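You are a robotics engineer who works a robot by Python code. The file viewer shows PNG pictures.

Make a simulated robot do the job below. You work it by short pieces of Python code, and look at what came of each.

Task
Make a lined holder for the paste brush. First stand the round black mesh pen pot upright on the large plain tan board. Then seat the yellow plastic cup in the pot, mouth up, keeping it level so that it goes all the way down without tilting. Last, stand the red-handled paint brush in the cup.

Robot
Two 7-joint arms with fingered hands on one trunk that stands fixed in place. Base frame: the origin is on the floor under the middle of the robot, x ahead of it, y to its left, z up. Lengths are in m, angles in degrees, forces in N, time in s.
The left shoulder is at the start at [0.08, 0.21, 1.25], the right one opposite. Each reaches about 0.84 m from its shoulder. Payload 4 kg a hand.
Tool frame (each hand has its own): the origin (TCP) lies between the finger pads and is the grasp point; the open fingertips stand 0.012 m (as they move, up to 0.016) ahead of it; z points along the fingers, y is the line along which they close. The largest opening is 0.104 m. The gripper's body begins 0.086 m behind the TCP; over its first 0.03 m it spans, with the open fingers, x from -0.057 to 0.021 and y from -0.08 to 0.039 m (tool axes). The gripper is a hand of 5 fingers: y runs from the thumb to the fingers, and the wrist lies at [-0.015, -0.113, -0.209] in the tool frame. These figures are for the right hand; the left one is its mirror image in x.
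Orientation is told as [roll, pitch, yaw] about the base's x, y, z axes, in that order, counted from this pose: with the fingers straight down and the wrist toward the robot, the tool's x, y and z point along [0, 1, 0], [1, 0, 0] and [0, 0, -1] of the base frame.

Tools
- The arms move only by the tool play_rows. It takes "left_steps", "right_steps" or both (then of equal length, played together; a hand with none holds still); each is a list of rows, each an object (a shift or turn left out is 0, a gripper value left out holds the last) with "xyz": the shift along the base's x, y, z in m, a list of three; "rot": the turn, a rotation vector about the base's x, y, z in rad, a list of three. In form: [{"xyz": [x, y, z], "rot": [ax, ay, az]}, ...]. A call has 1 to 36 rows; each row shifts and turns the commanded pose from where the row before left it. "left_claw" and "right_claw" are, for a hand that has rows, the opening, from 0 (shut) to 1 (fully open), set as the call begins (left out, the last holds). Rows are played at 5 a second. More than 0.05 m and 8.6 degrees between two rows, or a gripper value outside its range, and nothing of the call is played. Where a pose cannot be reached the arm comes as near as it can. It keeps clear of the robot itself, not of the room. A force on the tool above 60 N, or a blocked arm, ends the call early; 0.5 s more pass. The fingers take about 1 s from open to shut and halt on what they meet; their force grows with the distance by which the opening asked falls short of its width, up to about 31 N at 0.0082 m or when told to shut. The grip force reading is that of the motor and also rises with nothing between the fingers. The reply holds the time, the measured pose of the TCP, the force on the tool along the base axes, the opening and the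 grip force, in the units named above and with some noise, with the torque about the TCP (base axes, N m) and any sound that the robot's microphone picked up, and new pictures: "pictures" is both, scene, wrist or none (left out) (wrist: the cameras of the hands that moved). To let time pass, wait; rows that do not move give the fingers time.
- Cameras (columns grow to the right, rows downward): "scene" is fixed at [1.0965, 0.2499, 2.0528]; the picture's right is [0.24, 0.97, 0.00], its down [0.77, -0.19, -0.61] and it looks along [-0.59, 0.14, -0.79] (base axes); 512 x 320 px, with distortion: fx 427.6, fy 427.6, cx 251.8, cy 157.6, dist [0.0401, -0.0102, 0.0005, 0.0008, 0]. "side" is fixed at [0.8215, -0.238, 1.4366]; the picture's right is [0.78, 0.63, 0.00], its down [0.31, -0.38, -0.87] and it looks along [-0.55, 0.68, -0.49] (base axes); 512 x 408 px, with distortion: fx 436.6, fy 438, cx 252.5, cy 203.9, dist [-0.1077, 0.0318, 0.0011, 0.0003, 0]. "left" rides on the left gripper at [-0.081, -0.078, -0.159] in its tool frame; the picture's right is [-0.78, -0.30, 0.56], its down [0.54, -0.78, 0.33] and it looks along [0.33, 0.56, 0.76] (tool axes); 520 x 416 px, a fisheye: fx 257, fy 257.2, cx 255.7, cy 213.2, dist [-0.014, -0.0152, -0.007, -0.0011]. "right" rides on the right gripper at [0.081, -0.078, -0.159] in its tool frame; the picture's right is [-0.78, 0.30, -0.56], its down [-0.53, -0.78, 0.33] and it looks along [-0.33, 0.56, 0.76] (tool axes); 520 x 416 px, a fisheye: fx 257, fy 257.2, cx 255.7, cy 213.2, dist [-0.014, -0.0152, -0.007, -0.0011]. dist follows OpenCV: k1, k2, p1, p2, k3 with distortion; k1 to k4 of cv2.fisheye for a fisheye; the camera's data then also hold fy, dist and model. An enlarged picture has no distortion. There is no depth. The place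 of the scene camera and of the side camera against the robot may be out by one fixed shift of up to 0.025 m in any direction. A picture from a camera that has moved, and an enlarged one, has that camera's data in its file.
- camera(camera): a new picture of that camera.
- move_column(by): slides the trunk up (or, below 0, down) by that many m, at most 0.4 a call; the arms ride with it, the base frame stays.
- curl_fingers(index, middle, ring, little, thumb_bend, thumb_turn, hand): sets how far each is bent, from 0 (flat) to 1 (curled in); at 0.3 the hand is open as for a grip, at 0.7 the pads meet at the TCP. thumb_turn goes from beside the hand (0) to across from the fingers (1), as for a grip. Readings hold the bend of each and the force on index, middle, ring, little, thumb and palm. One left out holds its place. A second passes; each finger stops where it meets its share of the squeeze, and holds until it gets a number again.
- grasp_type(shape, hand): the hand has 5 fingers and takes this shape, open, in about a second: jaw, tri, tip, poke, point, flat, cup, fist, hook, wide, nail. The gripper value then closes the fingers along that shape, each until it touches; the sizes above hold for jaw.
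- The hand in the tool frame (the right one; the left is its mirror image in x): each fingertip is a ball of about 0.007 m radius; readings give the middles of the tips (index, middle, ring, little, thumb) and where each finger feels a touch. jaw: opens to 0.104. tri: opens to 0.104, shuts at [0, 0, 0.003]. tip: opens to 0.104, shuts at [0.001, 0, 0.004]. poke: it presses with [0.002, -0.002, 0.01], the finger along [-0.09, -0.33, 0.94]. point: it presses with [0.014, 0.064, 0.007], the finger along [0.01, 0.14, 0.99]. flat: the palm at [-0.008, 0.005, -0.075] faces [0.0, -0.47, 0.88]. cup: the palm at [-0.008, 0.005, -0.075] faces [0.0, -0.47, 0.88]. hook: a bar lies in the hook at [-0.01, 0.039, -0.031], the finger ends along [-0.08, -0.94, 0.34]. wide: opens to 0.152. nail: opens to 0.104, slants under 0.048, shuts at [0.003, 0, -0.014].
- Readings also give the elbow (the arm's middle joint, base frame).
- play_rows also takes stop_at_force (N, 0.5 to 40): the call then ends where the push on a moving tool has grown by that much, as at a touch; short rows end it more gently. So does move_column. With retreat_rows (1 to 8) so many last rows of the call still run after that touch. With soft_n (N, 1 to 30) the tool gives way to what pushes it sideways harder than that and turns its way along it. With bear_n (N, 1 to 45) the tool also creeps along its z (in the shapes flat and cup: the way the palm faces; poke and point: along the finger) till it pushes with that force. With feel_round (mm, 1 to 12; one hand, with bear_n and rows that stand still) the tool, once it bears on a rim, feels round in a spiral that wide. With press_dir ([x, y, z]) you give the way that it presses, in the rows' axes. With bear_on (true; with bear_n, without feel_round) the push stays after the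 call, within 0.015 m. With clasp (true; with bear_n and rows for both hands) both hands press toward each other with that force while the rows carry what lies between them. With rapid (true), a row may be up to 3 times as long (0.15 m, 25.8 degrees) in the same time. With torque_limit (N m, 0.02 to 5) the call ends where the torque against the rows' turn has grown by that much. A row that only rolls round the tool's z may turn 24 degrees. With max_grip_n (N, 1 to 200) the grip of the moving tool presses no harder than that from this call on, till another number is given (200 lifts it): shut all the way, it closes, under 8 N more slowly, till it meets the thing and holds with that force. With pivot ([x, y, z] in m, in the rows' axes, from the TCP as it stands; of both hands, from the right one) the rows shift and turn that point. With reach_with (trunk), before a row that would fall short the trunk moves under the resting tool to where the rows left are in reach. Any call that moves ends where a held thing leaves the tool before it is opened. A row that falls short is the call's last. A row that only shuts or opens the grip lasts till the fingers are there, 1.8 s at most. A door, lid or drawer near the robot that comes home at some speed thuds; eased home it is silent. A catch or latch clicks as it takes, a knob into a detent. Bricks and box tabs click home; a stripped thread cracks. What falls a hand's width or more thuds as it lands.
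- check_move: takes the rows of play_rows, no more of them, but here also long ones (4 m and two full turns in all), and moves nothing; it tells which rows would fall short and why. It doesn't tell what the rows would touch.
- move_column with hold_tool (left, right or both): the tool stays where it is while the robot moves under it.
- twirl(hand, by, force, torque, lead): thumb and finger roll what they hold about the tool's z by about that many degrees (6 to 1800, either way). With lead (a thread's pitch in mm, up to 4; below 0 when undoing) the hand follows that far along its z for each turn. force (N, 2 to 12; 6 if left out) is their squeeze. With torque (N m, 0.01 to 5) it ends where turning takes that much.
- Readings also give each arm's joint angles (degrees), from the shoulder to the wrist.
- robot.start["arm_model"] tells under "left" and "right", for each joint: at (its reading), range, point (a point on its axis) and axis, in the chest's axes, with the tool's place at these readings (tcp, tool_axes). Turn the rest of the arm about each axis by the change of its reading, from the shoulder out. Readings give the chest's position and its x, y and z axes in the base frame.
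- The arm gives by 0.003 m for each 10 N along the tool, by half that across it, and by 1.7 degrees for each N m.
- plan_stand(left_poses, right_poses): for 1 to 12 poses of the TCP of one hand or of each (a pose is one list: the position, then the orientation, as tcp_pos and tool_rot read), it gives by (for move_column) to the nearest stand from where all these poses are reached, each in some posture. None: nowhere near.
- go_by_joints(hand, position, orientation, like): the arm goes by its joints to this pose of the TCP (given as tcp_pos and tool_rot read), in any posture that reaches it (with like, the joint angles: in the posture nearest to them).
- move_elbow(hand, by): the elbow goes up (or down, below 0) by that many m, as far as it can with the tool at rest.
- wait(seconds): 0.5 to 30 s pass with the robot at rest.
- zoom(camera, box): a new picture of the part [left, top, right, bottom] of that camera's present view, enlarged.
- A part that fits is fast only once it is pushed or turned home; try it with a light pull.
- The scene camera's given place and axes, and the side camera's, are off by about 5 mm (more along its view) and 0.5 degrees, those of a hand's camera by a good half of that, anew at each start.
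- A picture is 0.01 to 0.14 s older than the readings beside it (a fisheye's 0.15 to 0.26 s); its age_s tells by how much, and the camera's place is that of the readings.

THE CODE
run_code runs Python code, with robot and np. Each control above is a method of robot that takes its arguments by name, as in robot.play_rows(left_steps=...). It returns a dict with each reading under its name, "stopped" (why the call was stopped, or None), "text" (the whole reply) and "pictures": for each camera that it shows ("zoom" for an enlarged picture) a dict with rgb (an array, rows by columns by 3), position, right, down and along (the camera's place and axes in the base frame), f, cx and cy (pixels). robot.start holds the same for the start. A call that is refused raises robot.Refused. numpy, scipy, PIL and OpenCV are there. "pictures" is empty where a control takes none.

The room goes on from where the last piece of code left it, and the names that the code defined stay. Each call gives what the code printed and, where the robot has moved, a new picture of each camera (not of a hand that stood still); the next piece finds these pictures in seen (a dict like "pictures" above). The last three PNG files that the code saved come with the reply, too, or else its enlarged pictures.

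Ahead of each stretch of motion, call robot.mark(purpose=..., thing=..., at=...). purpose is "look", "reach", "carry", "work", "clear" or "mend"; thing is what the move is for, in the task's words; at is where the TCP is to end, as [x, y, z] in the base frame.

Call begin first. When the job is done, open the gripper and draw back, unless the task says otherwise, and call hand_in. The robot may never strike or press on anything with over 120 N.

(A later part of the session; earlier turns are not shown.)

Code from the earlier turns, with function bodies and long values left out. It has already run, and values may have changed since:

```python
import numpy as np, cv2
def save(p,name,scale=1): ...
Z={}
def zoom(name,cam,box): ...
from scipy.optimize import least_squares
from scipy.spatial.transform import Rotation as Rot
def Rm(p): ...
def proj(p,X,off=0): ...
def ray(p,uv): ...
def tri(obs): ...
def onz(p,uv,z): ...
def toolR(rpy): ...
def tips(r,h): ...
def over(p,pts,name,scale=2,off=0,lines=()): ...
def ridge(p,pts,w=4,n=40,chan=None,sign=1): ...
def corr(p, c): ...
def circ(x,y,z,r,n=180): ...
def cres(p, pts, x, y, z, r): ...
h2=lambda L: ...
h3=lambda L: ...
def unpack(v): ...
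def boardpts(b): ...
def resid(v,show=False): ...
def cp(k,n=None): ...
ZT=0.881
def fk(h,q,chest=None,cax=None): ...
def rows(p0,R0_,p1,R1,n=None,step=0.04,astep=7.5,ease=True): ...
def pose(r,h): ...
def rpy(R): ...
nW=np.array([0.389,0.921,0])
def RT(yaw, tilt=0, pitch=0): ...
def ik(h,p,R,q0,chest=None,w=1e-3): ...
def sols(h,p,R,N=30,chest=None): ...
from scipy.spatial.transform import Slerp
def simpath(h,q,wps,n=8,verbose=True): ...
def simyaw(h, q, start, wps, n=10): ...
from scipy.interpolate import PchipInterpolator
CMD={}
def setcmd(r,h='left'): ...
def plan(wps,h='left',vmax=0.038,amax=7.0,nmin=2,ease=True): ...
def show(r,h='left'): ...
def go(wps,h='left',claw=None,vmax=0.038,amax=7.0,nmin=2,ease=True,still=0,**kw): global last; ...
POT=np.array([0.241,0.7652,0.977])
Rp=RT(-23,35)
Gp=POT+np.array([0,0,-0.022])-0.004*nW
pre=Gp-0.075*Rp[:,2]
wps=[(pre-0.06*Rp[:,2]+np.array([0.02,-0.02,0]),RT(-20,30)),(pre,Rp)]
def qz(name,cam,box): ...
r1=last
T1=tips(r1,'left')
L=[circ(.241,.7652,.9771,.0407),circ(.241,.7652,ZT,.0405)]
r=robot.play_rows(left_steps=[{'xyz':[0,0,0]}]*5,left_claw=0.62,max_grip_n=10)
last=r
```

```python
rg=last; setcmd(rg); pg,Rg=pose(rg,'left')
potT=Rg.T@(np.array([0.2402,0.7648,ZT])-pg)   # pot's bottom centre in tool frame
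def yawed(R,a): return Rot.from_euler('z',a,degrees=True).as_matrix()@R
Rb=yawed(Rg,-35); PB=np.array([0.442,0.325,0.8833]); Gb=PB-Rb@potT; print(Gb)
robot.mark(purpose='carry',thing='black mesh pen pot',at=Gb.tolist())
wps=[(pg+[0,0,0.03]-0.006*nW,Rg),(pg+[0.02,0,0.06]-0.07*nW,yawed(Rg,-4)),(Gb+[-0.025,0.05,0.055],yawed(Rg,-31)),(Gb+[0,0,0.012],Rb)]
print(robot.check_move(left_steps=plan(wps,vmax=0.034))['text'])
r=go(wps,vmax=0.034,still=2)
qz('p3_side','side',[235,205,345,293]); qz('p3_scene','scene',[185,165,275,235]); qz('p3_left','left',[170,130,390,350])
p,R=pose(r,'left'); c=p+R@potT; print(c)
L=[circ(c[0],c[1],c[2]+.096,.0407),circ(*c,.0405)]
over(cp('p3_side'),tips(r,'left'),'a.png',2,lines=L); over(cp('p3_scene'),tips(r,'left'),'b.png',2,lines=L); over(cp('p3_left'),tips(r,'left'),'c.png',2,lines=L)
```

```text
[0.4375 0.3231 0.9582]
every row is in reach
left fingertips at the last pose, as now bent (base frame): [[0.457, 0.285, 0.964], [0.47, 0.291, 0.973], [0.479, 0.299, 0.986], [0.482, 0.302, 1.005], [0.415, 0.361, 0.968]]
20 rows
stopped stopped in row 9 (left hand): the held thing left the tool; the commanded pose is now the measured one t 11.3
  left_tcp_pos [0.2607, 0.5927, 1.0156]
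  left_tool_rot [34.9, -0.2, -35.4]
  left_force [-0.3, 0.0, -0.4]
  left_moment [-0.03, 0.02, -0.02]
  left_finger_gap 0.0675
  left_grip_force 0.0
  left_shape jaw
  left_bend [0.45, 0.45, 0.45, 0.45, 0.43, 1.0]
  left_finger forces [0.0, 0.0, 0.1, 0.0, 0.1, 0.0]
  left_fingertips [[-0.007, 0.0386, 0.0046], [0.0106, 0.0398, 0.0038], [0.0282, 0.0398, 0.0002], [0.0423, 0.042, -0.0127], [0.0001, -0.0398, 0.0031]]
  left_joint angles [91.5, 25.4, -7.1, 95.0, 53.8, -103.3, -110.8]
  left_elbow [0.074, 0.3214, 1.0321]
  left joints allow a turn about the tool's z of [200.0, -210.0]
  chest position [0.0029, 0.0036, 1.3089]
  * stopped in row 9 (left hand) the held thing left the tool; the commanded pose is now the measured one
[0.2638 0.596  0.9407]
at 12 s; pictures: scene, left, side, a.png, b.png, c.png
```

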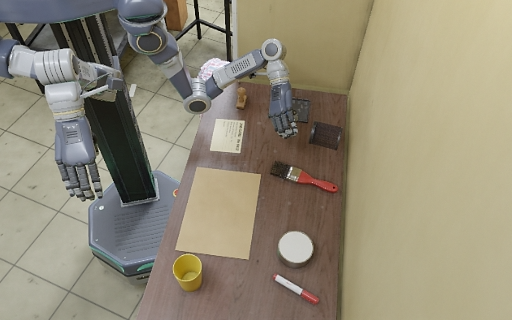

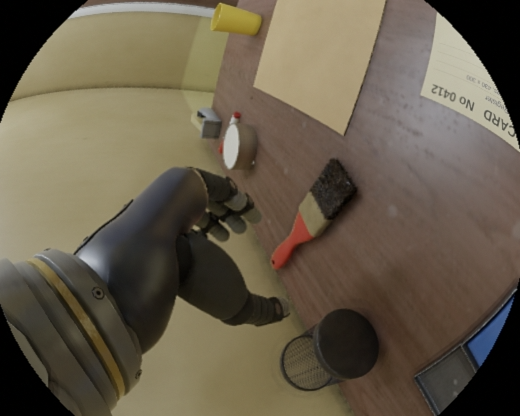

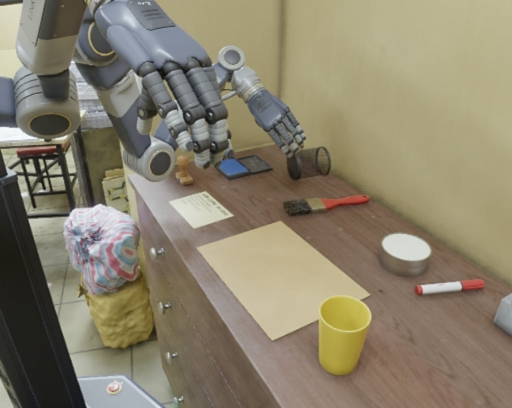

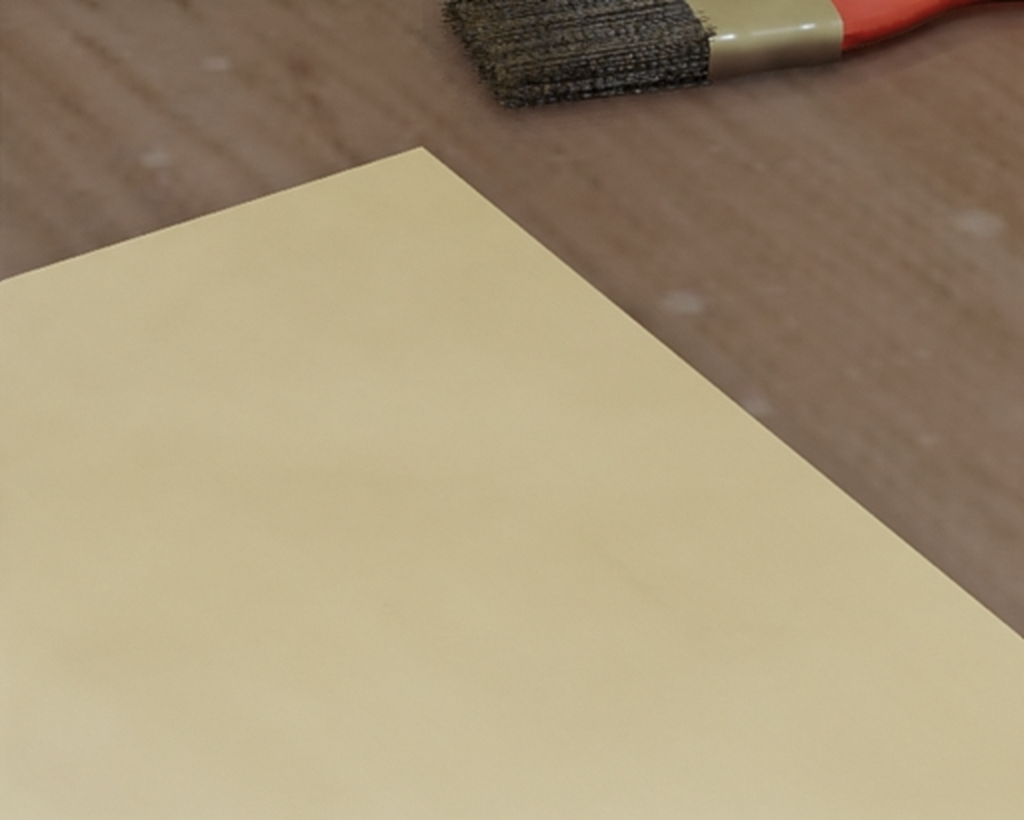

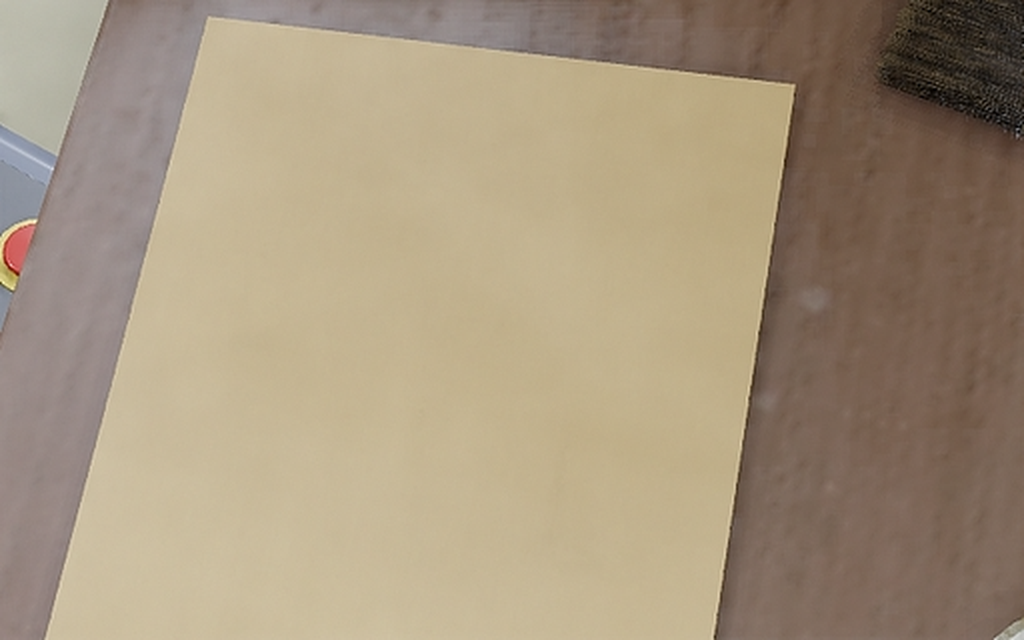

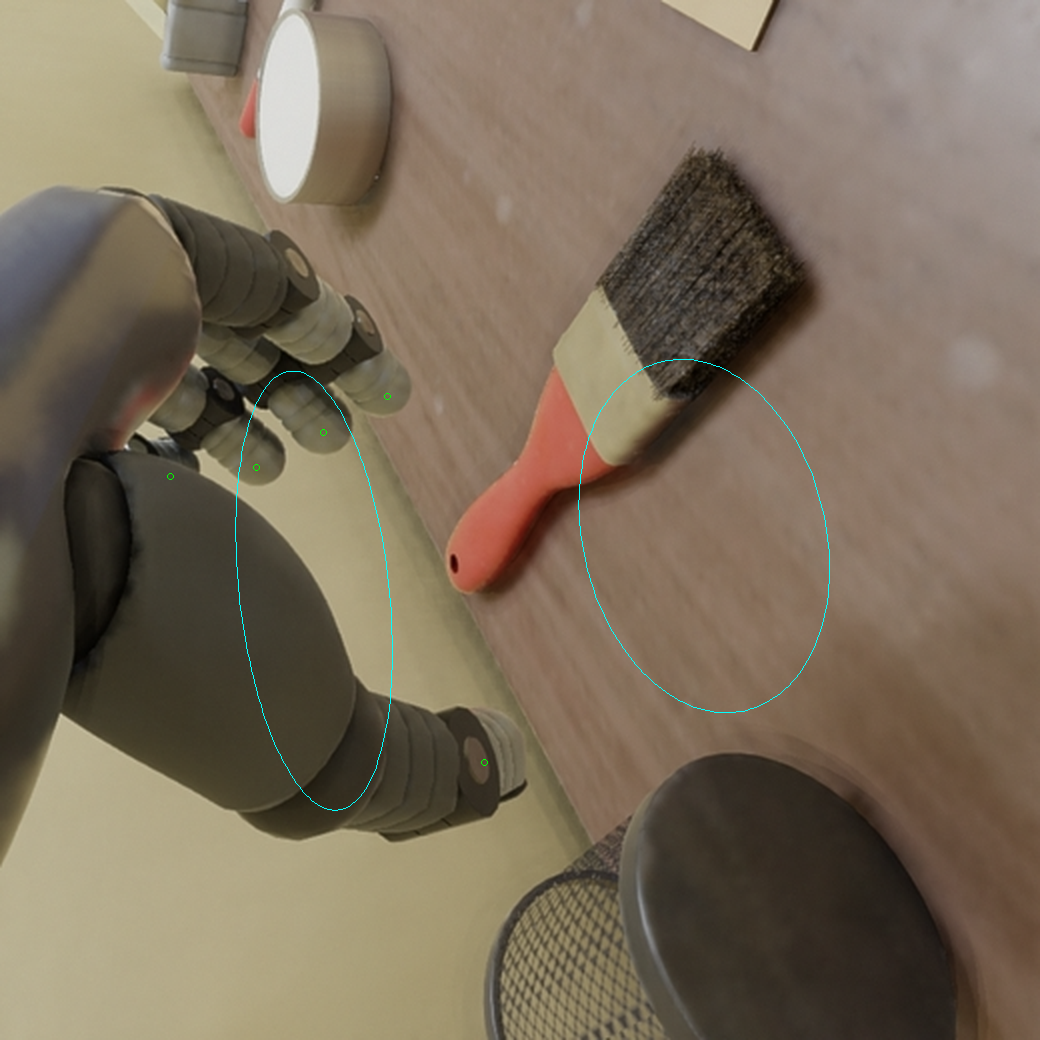

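```python
print(last['text'])
qz('p4_side','side',[270,130,350,194]); qz('p4_scene','scene',[288,110,368,160]); qz('p4_left','left',[270,290,390,410])
save(Z['p4_side'],'a.png',2); save(Z['p4_scene'],'b.png',3); save(Z['p4_left'],'c.png',2)
```

```text
time_s: 11.3
left_tcp_pos: [0.2607, 0.5927, 1.0156]
left_tool_rot: [34.9, -0.2, -35.4]
left_force: [-0.3, 0.0, -0.4]
left_moment: [-0.03, 0.02, -0.02]
left_finger_gap: 0.0675
left_grip_force: 0.0
left_shape: jaw
left_bend: [0.45, 0.45, 0.45, 0.45, 0.43, 1.0]
left_finger forces: [0.0, 0.0, 0.1, 0.0, 0.1, 0.0]
left_fingertips: [[-0.007, 0.0386, 0.0046], [0.0106, 0.0398, 0.0038], [0.0282, 0.0398, 0.0002], [0.0423, 0.042, -0.0127], [0.0001, -0.0398, 0.0031]]
left_joint angles: [91.5, 25.4, -7.1, 95.0, 53.8, -103.3, -110.8]
left_elbow: [0.074, 0.3214, 1.0321]
right_tcp_pos: [0.4898, 0.0571, 1.2523]
right_tool_rot: [-0.2, 0.1, -0.1]
right_force: [-0.2, -0.3, 0.0]
right_moment: [-0.03, 0.02, 0.01]
right_finger_gap: 0.1034
right_grip_force: 0.0
right_shape: jaw
right_bend: [0.3, 0.3, 0.3, 0.3, 0.3, 0.97]
right_finger forces: [0.0, 0.0, 0.0, 0.0, 0.0, 0.0]
right_fingertips: [[0.006, 0.0573, 0.0023], [-0.0105, 0.0588, 0.0044], [-0.0281, 0.0589, -0.0008], [-0.0427, 0.0569, -0.0184], [-0.0005, -0.0595, 0.0017]]
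right_joint angles: [-67.9, 79.1, 40.0, 85.2, -66.7, -100.3, -1.8]
right_elbow: [0.1773, 0.0653, 1.2373]
left joints allow a turn about the tool's z of: [200.0, -210.0]
trunk travel left (down, up): [-0.684, 0.156]
chest position: [0.0029, 0.0036, 1.3089]
chest axes: [[1.0, 0.0, -0.0011], [0.0, 1.0, -0.0029], [0.0011, 0.0029, 1.0]]
stopped in row 9 (left hand): the held thing left the tool; the commanded pose is now the measured one
at 13 s; pictures: a.png, b.png, c.png
```

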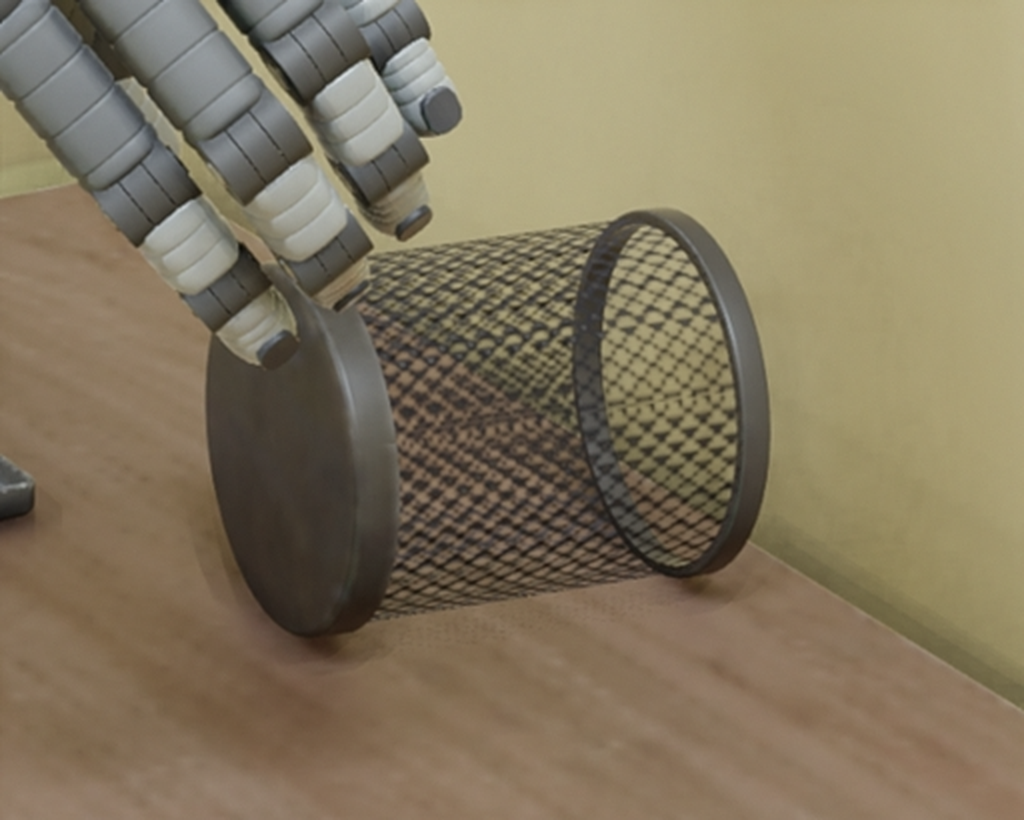

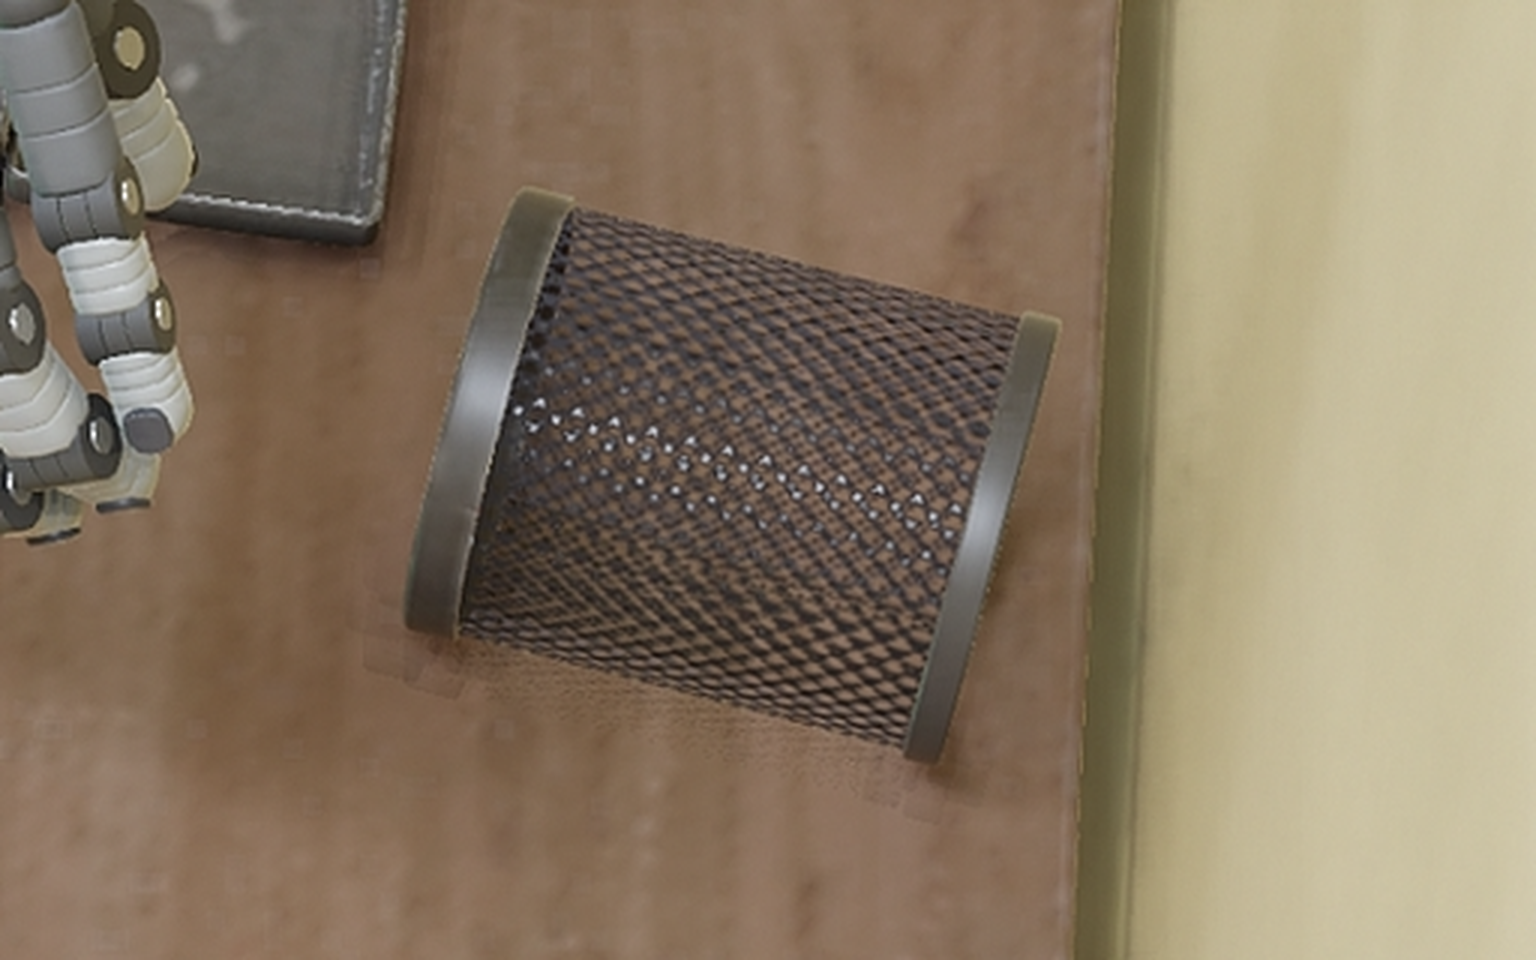

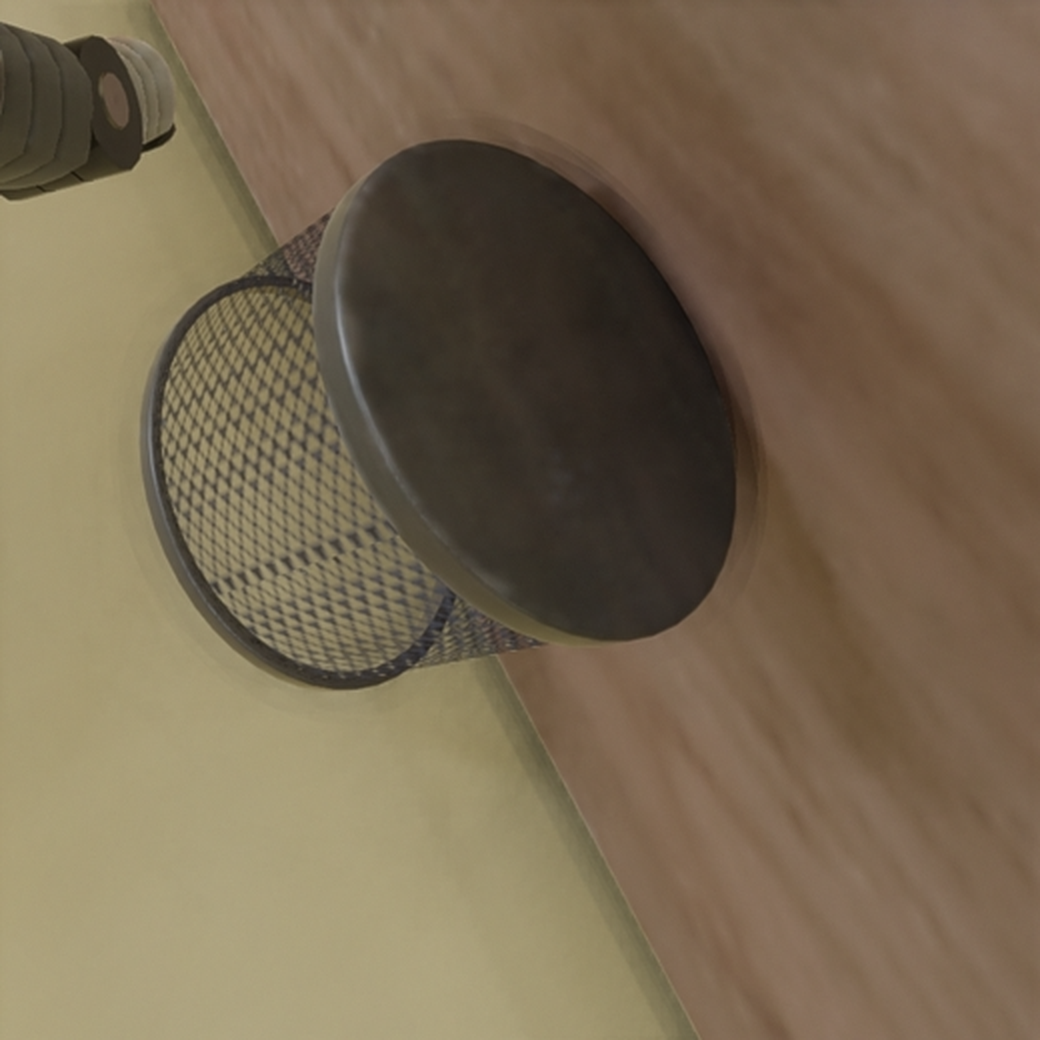

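```python
def circ3(c,a,r,n=120):
    a=np.array(a,float); a/=np.linalg.norm(a); u=np.cross(a,[0.3,0.5,0.81]); u/=np.linalg.norm(u); w=np.cross(a,u)
    t=np.linspace(0,2*np.pi,n+1); return np.array(c)+r*(np.outer(np.cos(t),u)+np.outer(np.sin(t),w))
def dist_poly(q,pts):
    out=[]
    A=q[:-1]; B=q[1:]; D=B-A
    for uv in pts:
        s=np.clip(((np.array(uv)-A)*D).sum(1)/(D*D).sum(1),0,1); E=A+s[:,None]*D-uv; i=np.argmin((E*E).sum(1))
        out.append((E[i,0]*D[i,1]-E[i,1]*D[i,0])/np.linalg.norm(D[i]))
    return np.array(out)
obsb={'p4_side':h2([(207,400),(215,480),(245,570),(300,633)]),'p4_left':h2([(460,139),(580,185),(690,310),(737,470),(700,600),(620,640)]),'p4_scene':h3([(520,190),(470,330),(430,470),(405,610)])}
obst={'p4_side':h2([(665,209),(720,255),(760,350),(770,440),(750,540)]),'p4_scene':h3([(1062,325),(1030,470),(990,610),(942,755)])}
def f(v):
    a=np.array([np.cos(v[3]),np.sin(v[3]),0]); r=[]
    for k,p in obsb.items(): r.append(dist_poly(proj(cp(k),circ3(v[:3],a,0.0403)),p))
    for k,p in obst.items(): r.append(dist_poly(proj(cp(k),circ3(v[:3]+a*v[4],a,0.0403)),p))
    return np.concatenate(r)
s=least_squares(f,[0.235,0.685,0.921,1.05,0.096],x_scale=0.01); print(s.x,np.degrees(s.x[3]),s.fun.round(1))
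PBot=s.x[:3]; PAx=np.array([np.cos(s.x[3]),np.sin(s.x[3]),0]); print(PBot@nW,(PBot+PAx*.096)@nW)
qz('p5_scene','scene',[288,110,368,160]); qz('p5_side','side',[270,130,350,194]); qz('p5_left','left',[270,290,390,410])
L=[circ3(PBot,PAx,.0403),circ3(PBot+PAx*s.x[4],PAx,.0403)]
over(cp('p5_side'),[],'a.png',2,lines=L); over(cp('p5_scene'),[],'b.png',2,lines=L); over(cp('p5_left'),[],'c.png',2,lines=L)
```

```text
[0.2201 0.688  0.9198 1.0167 0.0974] 58.2502889864792 [ 1.1  1.6  3.3  3.8 -1.6 -2.9 -3.9 -1.5  1.  -0.3  1.3 -0.2  0.7 -0.5 -1.8  1.9  1.3  1.   0.4  0.4 -2.7 -1.9 -0.8]
0.7192710815452562 0.8141068311314219
at 13 s; pictures: a.png, b.png, c.png
```

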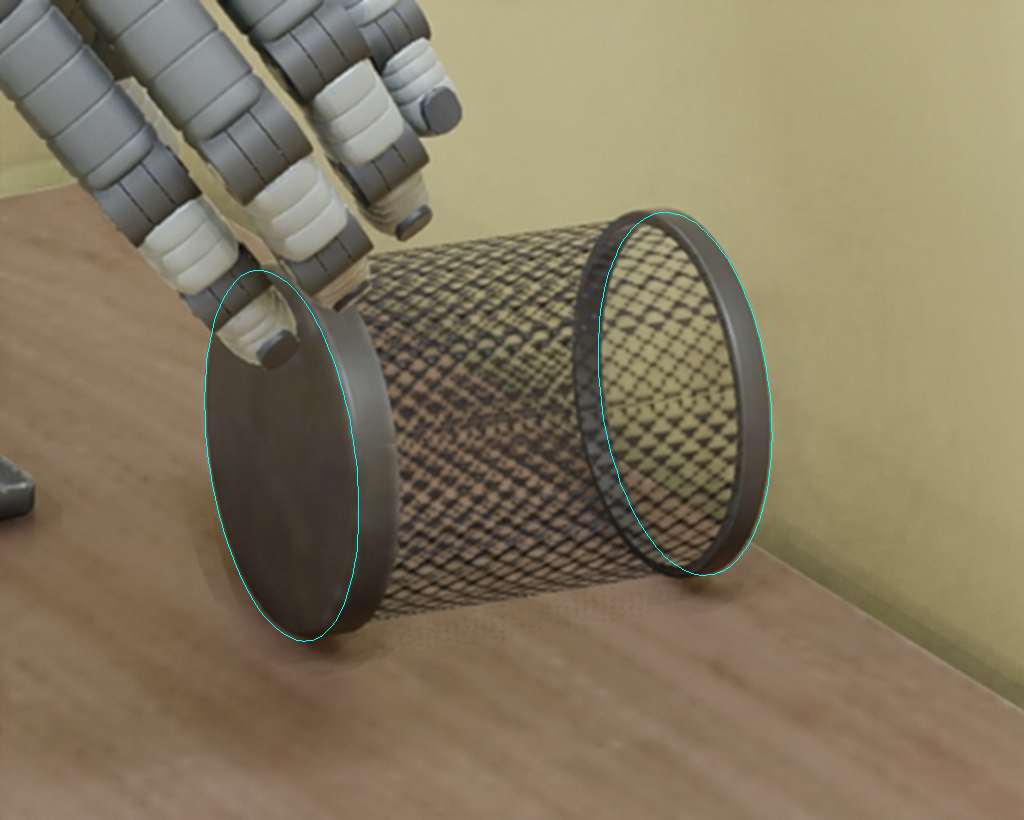

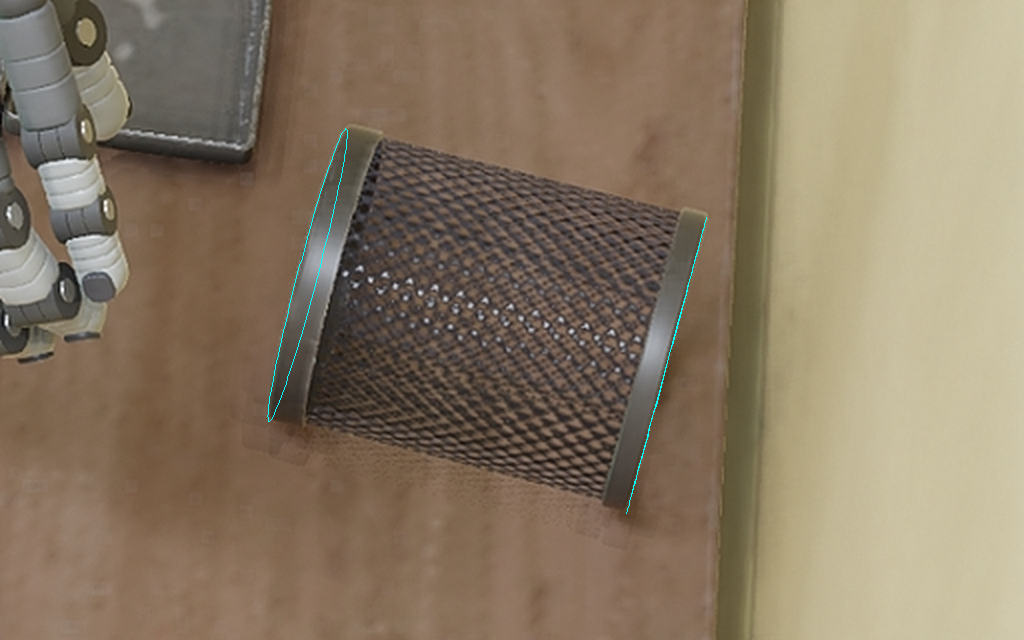

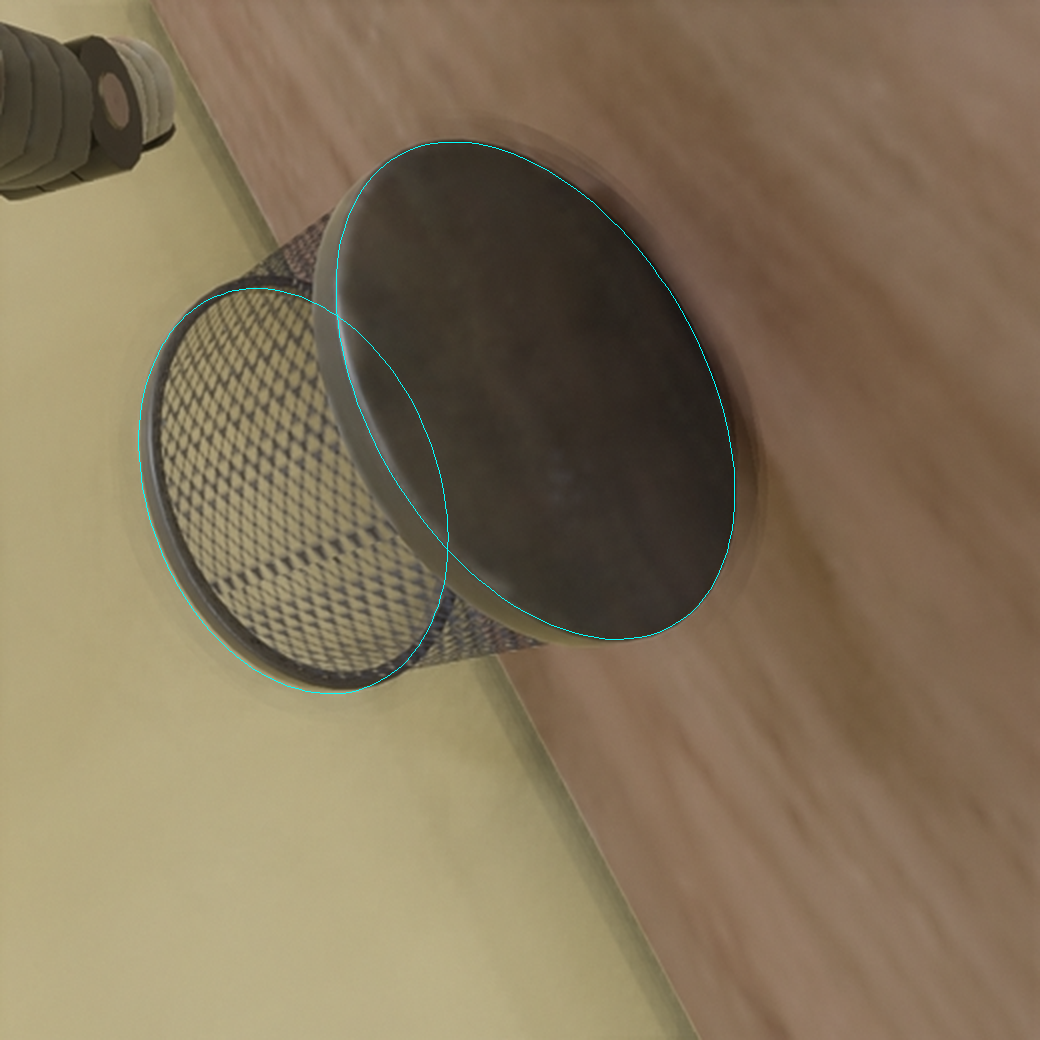

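```python
setcmd(last)
yawP=np.degrees(np.arctan2(PAx[1],PAx[0]))-90
R1=RT(yawP,4); G1=PBot+PAx*0.035+np.array([0,0,-0.005]); print(G1,yawP)
D1=np.array([0.44,0.325,G1[2]+0.003]); RD=RT(-25,4)
def chk(wps,h='left'):
    p,R=CMD[h]; rw=[]
    for p1,R1_ in wps:
        rw+=rows(p,R,p1,R1_,n=1); p,R=np.array(p1),R1_
    print(robot.check_move(**{h+'_steps':rw})['text'])
up=lambda d:np.array([0,0,d])
seq=[(G1+up(.085),R1),(G1,R1),(G1+up(.04),R1),(D1+up(.04),RD),(D1,RD),(D1+up(.003),RT(-25,-30)),(D1+up(.05),RT(-45,15)),(D1+up(.03),RT(-70,60)),(D1+up(.01),RT(-70,60))]
chk(seq)
simpath('left',np.array(last['left_joint angles']),seq)
```

```text
[0.2385 0.7178 0.9148] -31.749711013520802
every row is in reach
left fingertips at the last pose, as now bent (base frame): [[0.455, 0.289, 0.921], [0.463, 0.291, 0.936], [0.468, 0.292, 0.953], [0.465, 0.289, 0.971], [0.43, 0.363, 0.927]]
[0.239 0.718 1.   ] [  86.   72.  -11.   28.   48. -108. -105.] elb [0.094 0.489 1.14 ] wr [0.142 0.778 1.21 ] err 0.000 minz 0.982 maxn 0.772
[0.239 0.718 0.915] [  86.   68.  -12.   19.   47.  -98. -113.] elb [0.096 0.481 1.121] wr [0.142 0.778 1.125] err 0.000 minz 1.121 maxn 0.772
[0.239 0.718 0.955] [  86.   69.  -12.   24.   47. -103. -109.] elb [0.094 0.484 1.127] wr [0.142 0.778 1.165] err 0.000 minz 1.122 maxn 0.772
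[0.44  0.325 0.958] [ 53.  22. -24. 109.  36. -99. -39.] elb [0.131 0.29  0.965] wr [0.337 0.373 1.168] err 0.000 minz 0.965 maxn 0.735
[0.44  0.325 0.918] [ 54.  16. -25. 106.  33. -92. -44.] elb [0.113 0.268 0.957] wr [0.337 0.373 1.128] err 0.000 minz 0.957 maxn 0.475
[0.44  0.325 0.921] [  52.   30.  -16.   79.   57. -105.  -35.] elb [0.158 0.32  0.982] wr [0.387 0.48  1.094] err 0.000 minz 0.960 maxn 0.592
[0.44  0.325 0.968] [  55.   23.  -26.  110.   42. -100.  -60.] elb [0.13  0.296 0.967] wr [0.332 0.377 1.174] err 0.000 minz 0.967 maxn 0.579
[0.44  0.325 0.948] [  66.   -7.  -19.  114.   59.  -79. -136.] elb [0.053 0.163 0.954] wr [0.238 0.372 1.065] err 0.000 minz 0.950 maxn 0.467
[0.44  0.325 0.928] [  67.   -8.  -19.  111.   59.  -78. -140.] elb [0.05  0.156 0.956] wr [0.238 0.372 1.045] err 0.000 minz 0.955 maxn 0.435
at 13 s; pictures: scene, side
```

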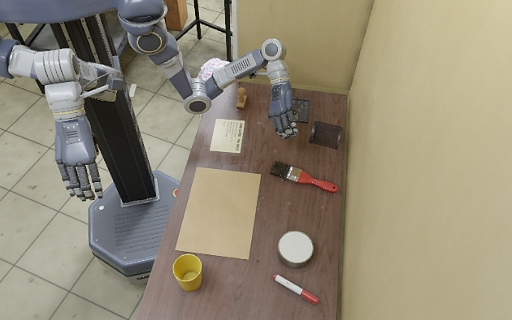

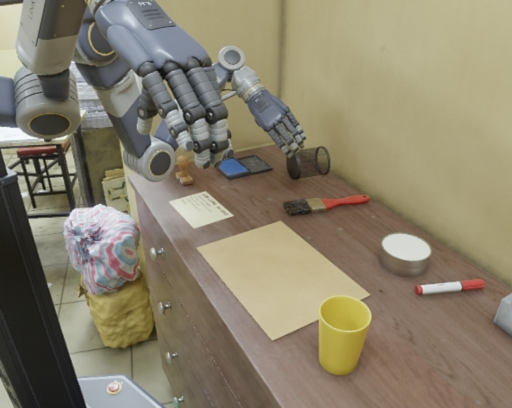

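```python
R1=RT(yawP,10); G1=PBot+PAx*0.035+np.array([0,0,-0.006])
robot.mark(purpose='mend',thing='black mesh pen pot',at=G1.tolist())
r=go([(G1+up(.085)-0.035*PAx,RT(-33,18)),(G1-0.062*R1[:,2],R1)],claw=1.0,vmax=0.03,amax=5)
T=tips(r,'left')
qz('p6_scene','scene',[280,100,376,160]); qz('p6_side','side',[255,110,355,190]); qz('p6_left','left',[190,140,410,360])
over(cp('p6_side'),T,'a.png',2,lines=L); over(cp('p6_scene'),T,'b.png',2,lines=L); over(cp('p6_left'),T,'c.png',2,lines=L)
p,R=pose(r,'left'); print('pot axis pt in tool',R.T@(PBot+PAx*.035-p), R.T@PAx)
```

```text
8 rows
stopped None t 14.7
  left_tcp_pos [0.2334, 0.7084, 0.9744]
  left_tool_rot [10.0, 0.1, -31.6]
  left_force [-1.1, -0.1, 0.8]
  left_moment [0.01, -0.03, -0.03]
  left_finger_gap 0.0982
  left_grip_force 0.0
  left_shape jaw
  left_bend [0.32, 0.3, 0.3, 0.34, 0.33, 0.97]
  left_finger forces [0.0, 0.0, 0.0, 0.0, 0.0, 0.1]
  left_fingertips [[-0.0062, 0.0564, 0.0044], [0.0108, 0.0591, 0.0045], [0.0278, 0.0587, 0.0004], [0.0431, 0.0537, -0.0173], [-0.0002, -0.0598, 0.002]]
  left_joint angles [88.6, 57.6, -9.5, 39.5, 46.3, -101.8, -111.2]
  left_elbow [0.0861, 0.4531, 1.1307]
  left joints allow a turn about the tool's z of [40.0, -270.0]
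  chest position [0.0026, 0.0033, 1.3093]
pot axis pt in tool [ 0.001  -0.0004  0.0557] [0.9848 0.0026 0.1736]
at 15 s; pictures: scene, left, side, a.png, b.png, c.png
```

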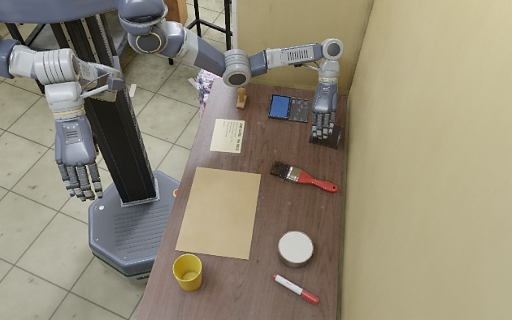

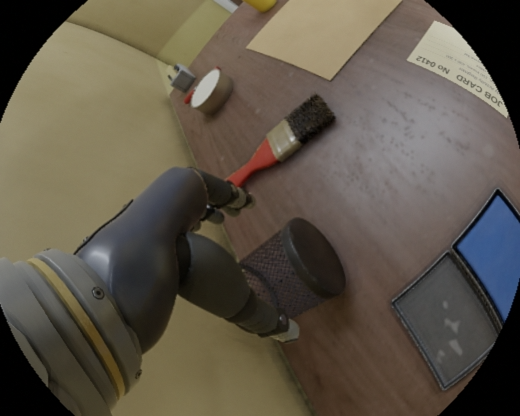

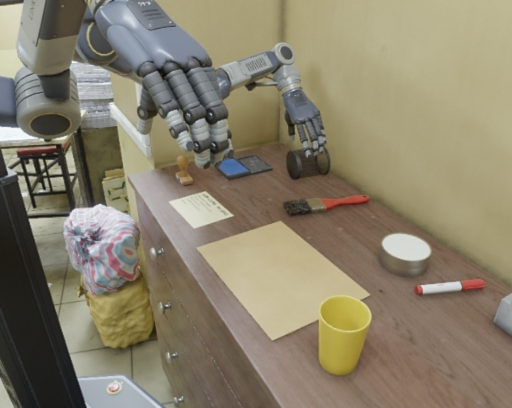

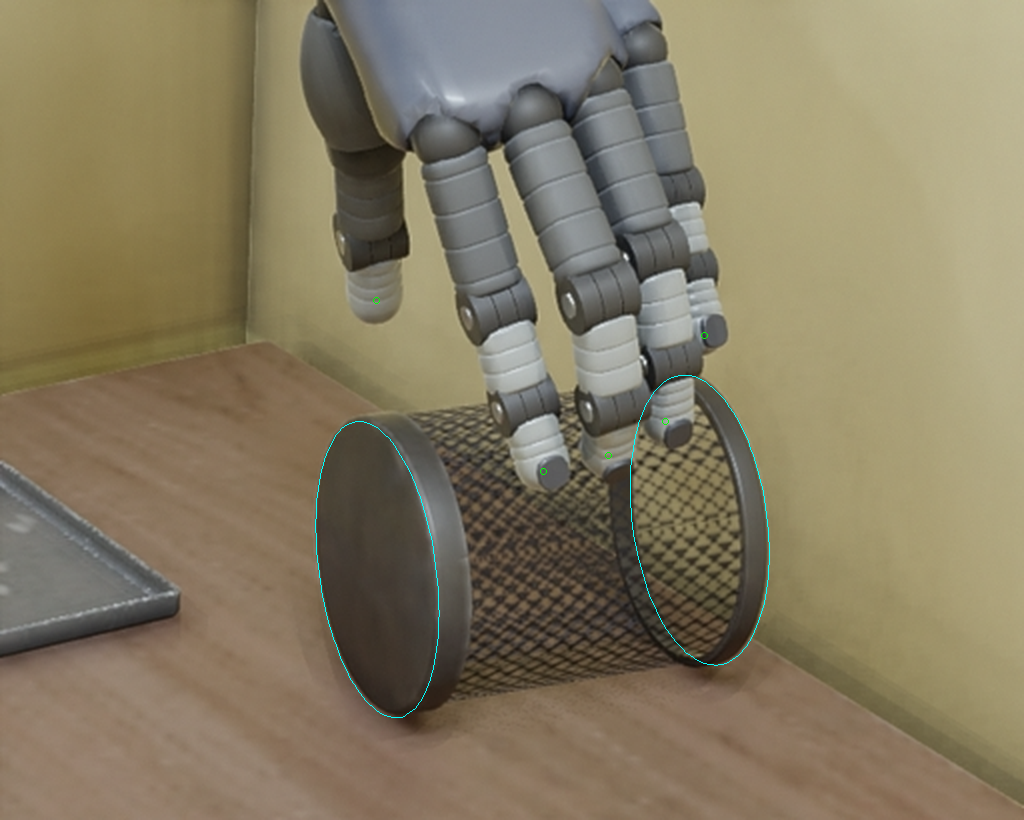

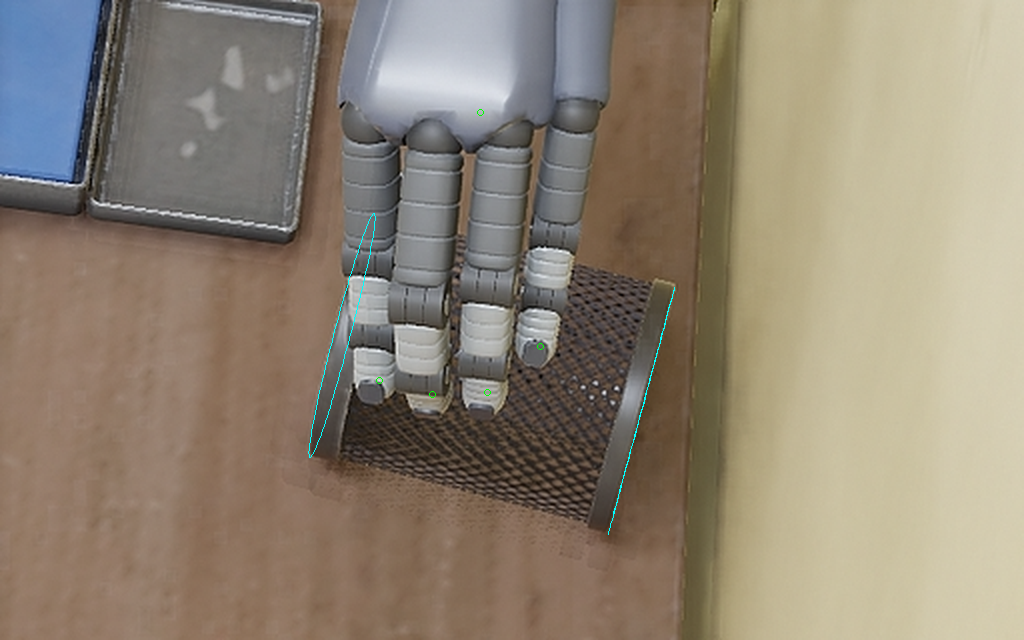

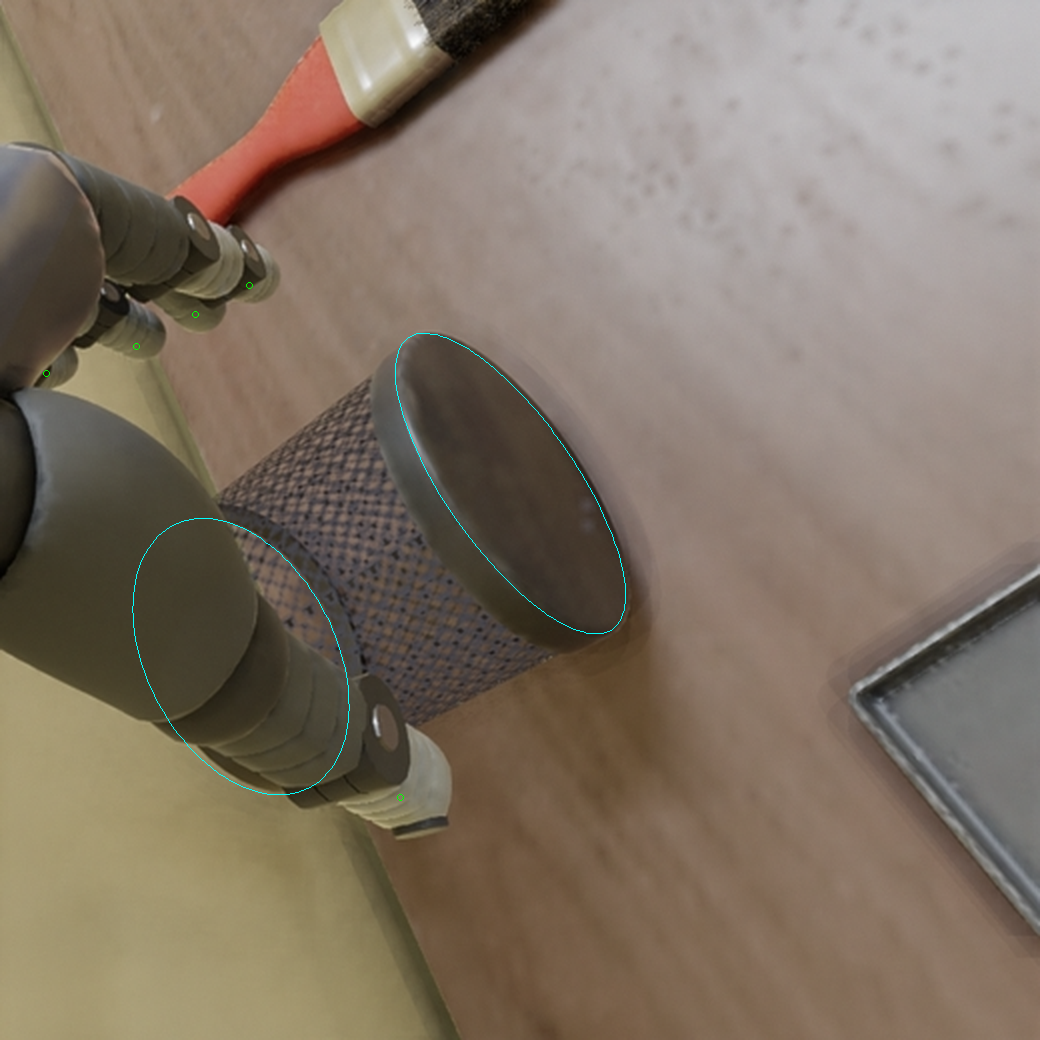

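```python
setcmd(last)
r=go([(G1,R1)],vmax=0.02)
r=robot.play_rows(left_steps=[{'xyz':[0,0,0]}]*5,left_claw=0.0,max_grip_n=18); last=r; show(r)
def normals(r,h='left'):
    R=toolR(r[h+'_tool_rot'])
    for nm,a,b,F in zip('index middle ring little thumb'.split(),r[h+'_fingertips'],r.get(h+'_touch',[None]*5),r[h+'_finger forces']):
        if b is not None: d=np.array(b)-a; print(nm,F,'touch-tip (tool)',d,'len %.4f'%np.linalg.norm(d))
normals(r)
T=tips(r,'left')
qz('p7_side','side',[265,120,355,192]); qz('p7_left','left',[170,130,390,350])
over(cp('p7_side'),T,'a.png',2,lines=L); over(cp('p7_left'),T,'c.png',2,lines=L)
```

```text
6 rows
stopped None t 16.1
  left_tcp_pos [0.2381, 0.7174, 0.9146]
  left_tool_rot [10.0, 0.1, -31.6]
  left_force [0.2, 0.5, 0.8]
  left_moment [-0.01, 0.0, 0.01]
  left_finger_gap 0.0982
  left_grip_force 0.1
  left_shape jaw
  left_bend [0.32, 0.3, 0.3, 0.34, 0.33, 0.97]
  left_finger forces [0.0, 0.1, 0.0, 0.0, 0.1, 0.0]
  left_fingertips [[-0.0062, 0.0564, 0.0044], [0.0108, 0.0591, 0.0045], [0.0278, 0.0587, 0.0004], [0.0431, 0.0537, -0.0173], [-0.0002, -0.0598, 0.002]]
  left_joint angles [87.0, 59.3, -9.5, 24.8, 45.4, -91.9, -119.5]
  left_elbow [0.0912, 0.4573, 1.1411]
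  left joints allow a turn about the tool's z of [10.0, -240.0]
  chest position [0.0026, 0.0034, 1.3094]
stopped None t 18.2
  left_tcp_pos [0.2381, 0.7172, 0.9149]
  left_tool_rot [10.1, 0.1, -31.6]
  left_force [0.5, 1.3, 1.0]
  left_mean force [-0.01, 0.02, 0.25]
  left_moment [-0.02, 0.0, 0.03]
  left_finger_gap 0.0836
  left_grip_force 17.7
  left_shape jaw
  left_bend [0.36, 0.43, 0.42, 0.44, 0.38, 0.99]
  left_finger forces [6.4, 7.4, 0.3, 0.0, 13.6, 0.0]
  left_fingertips [[-0.0063, 0.0486, 0.0065], [0.0112, 0.0433, 0.0042], [0.0279, 0.0436, 0.0001], [0.0428, 0.0439, -0.0133], [-0.0014, -0.0446, 0.0041]]
  left_touch [[-0.0079, 0.0394, -0.0163], [0.0108, 0.0387, 0.0041], None, None, [0.0003, -0.0389, 0.0027]]
  left_joint angles [87.0, 59.2, -9.5, 25.1, 45.4, -91.9, -119.4]
  left_elbow [0.09, 0.4569, 1.1369]
  left joints allow a turn about the tool's z of [10.0, -240.0]
  chest position [0.0025, 0.0032, 1.3094]
index 6.4 touch-tip (tool) [-0.0016 -0.0092 -0.0228] len 0.0246
middle 7.4 touch-tip (tool) [-0.0004 -0.0046 -0.0001] len 0.0046
thumb 13.6 touch-tip (tool) [ 0.0017  0.0057 -0.0014] len 0.0061
at 18 s; pictures: scene, left, side, a.png, c.png
```

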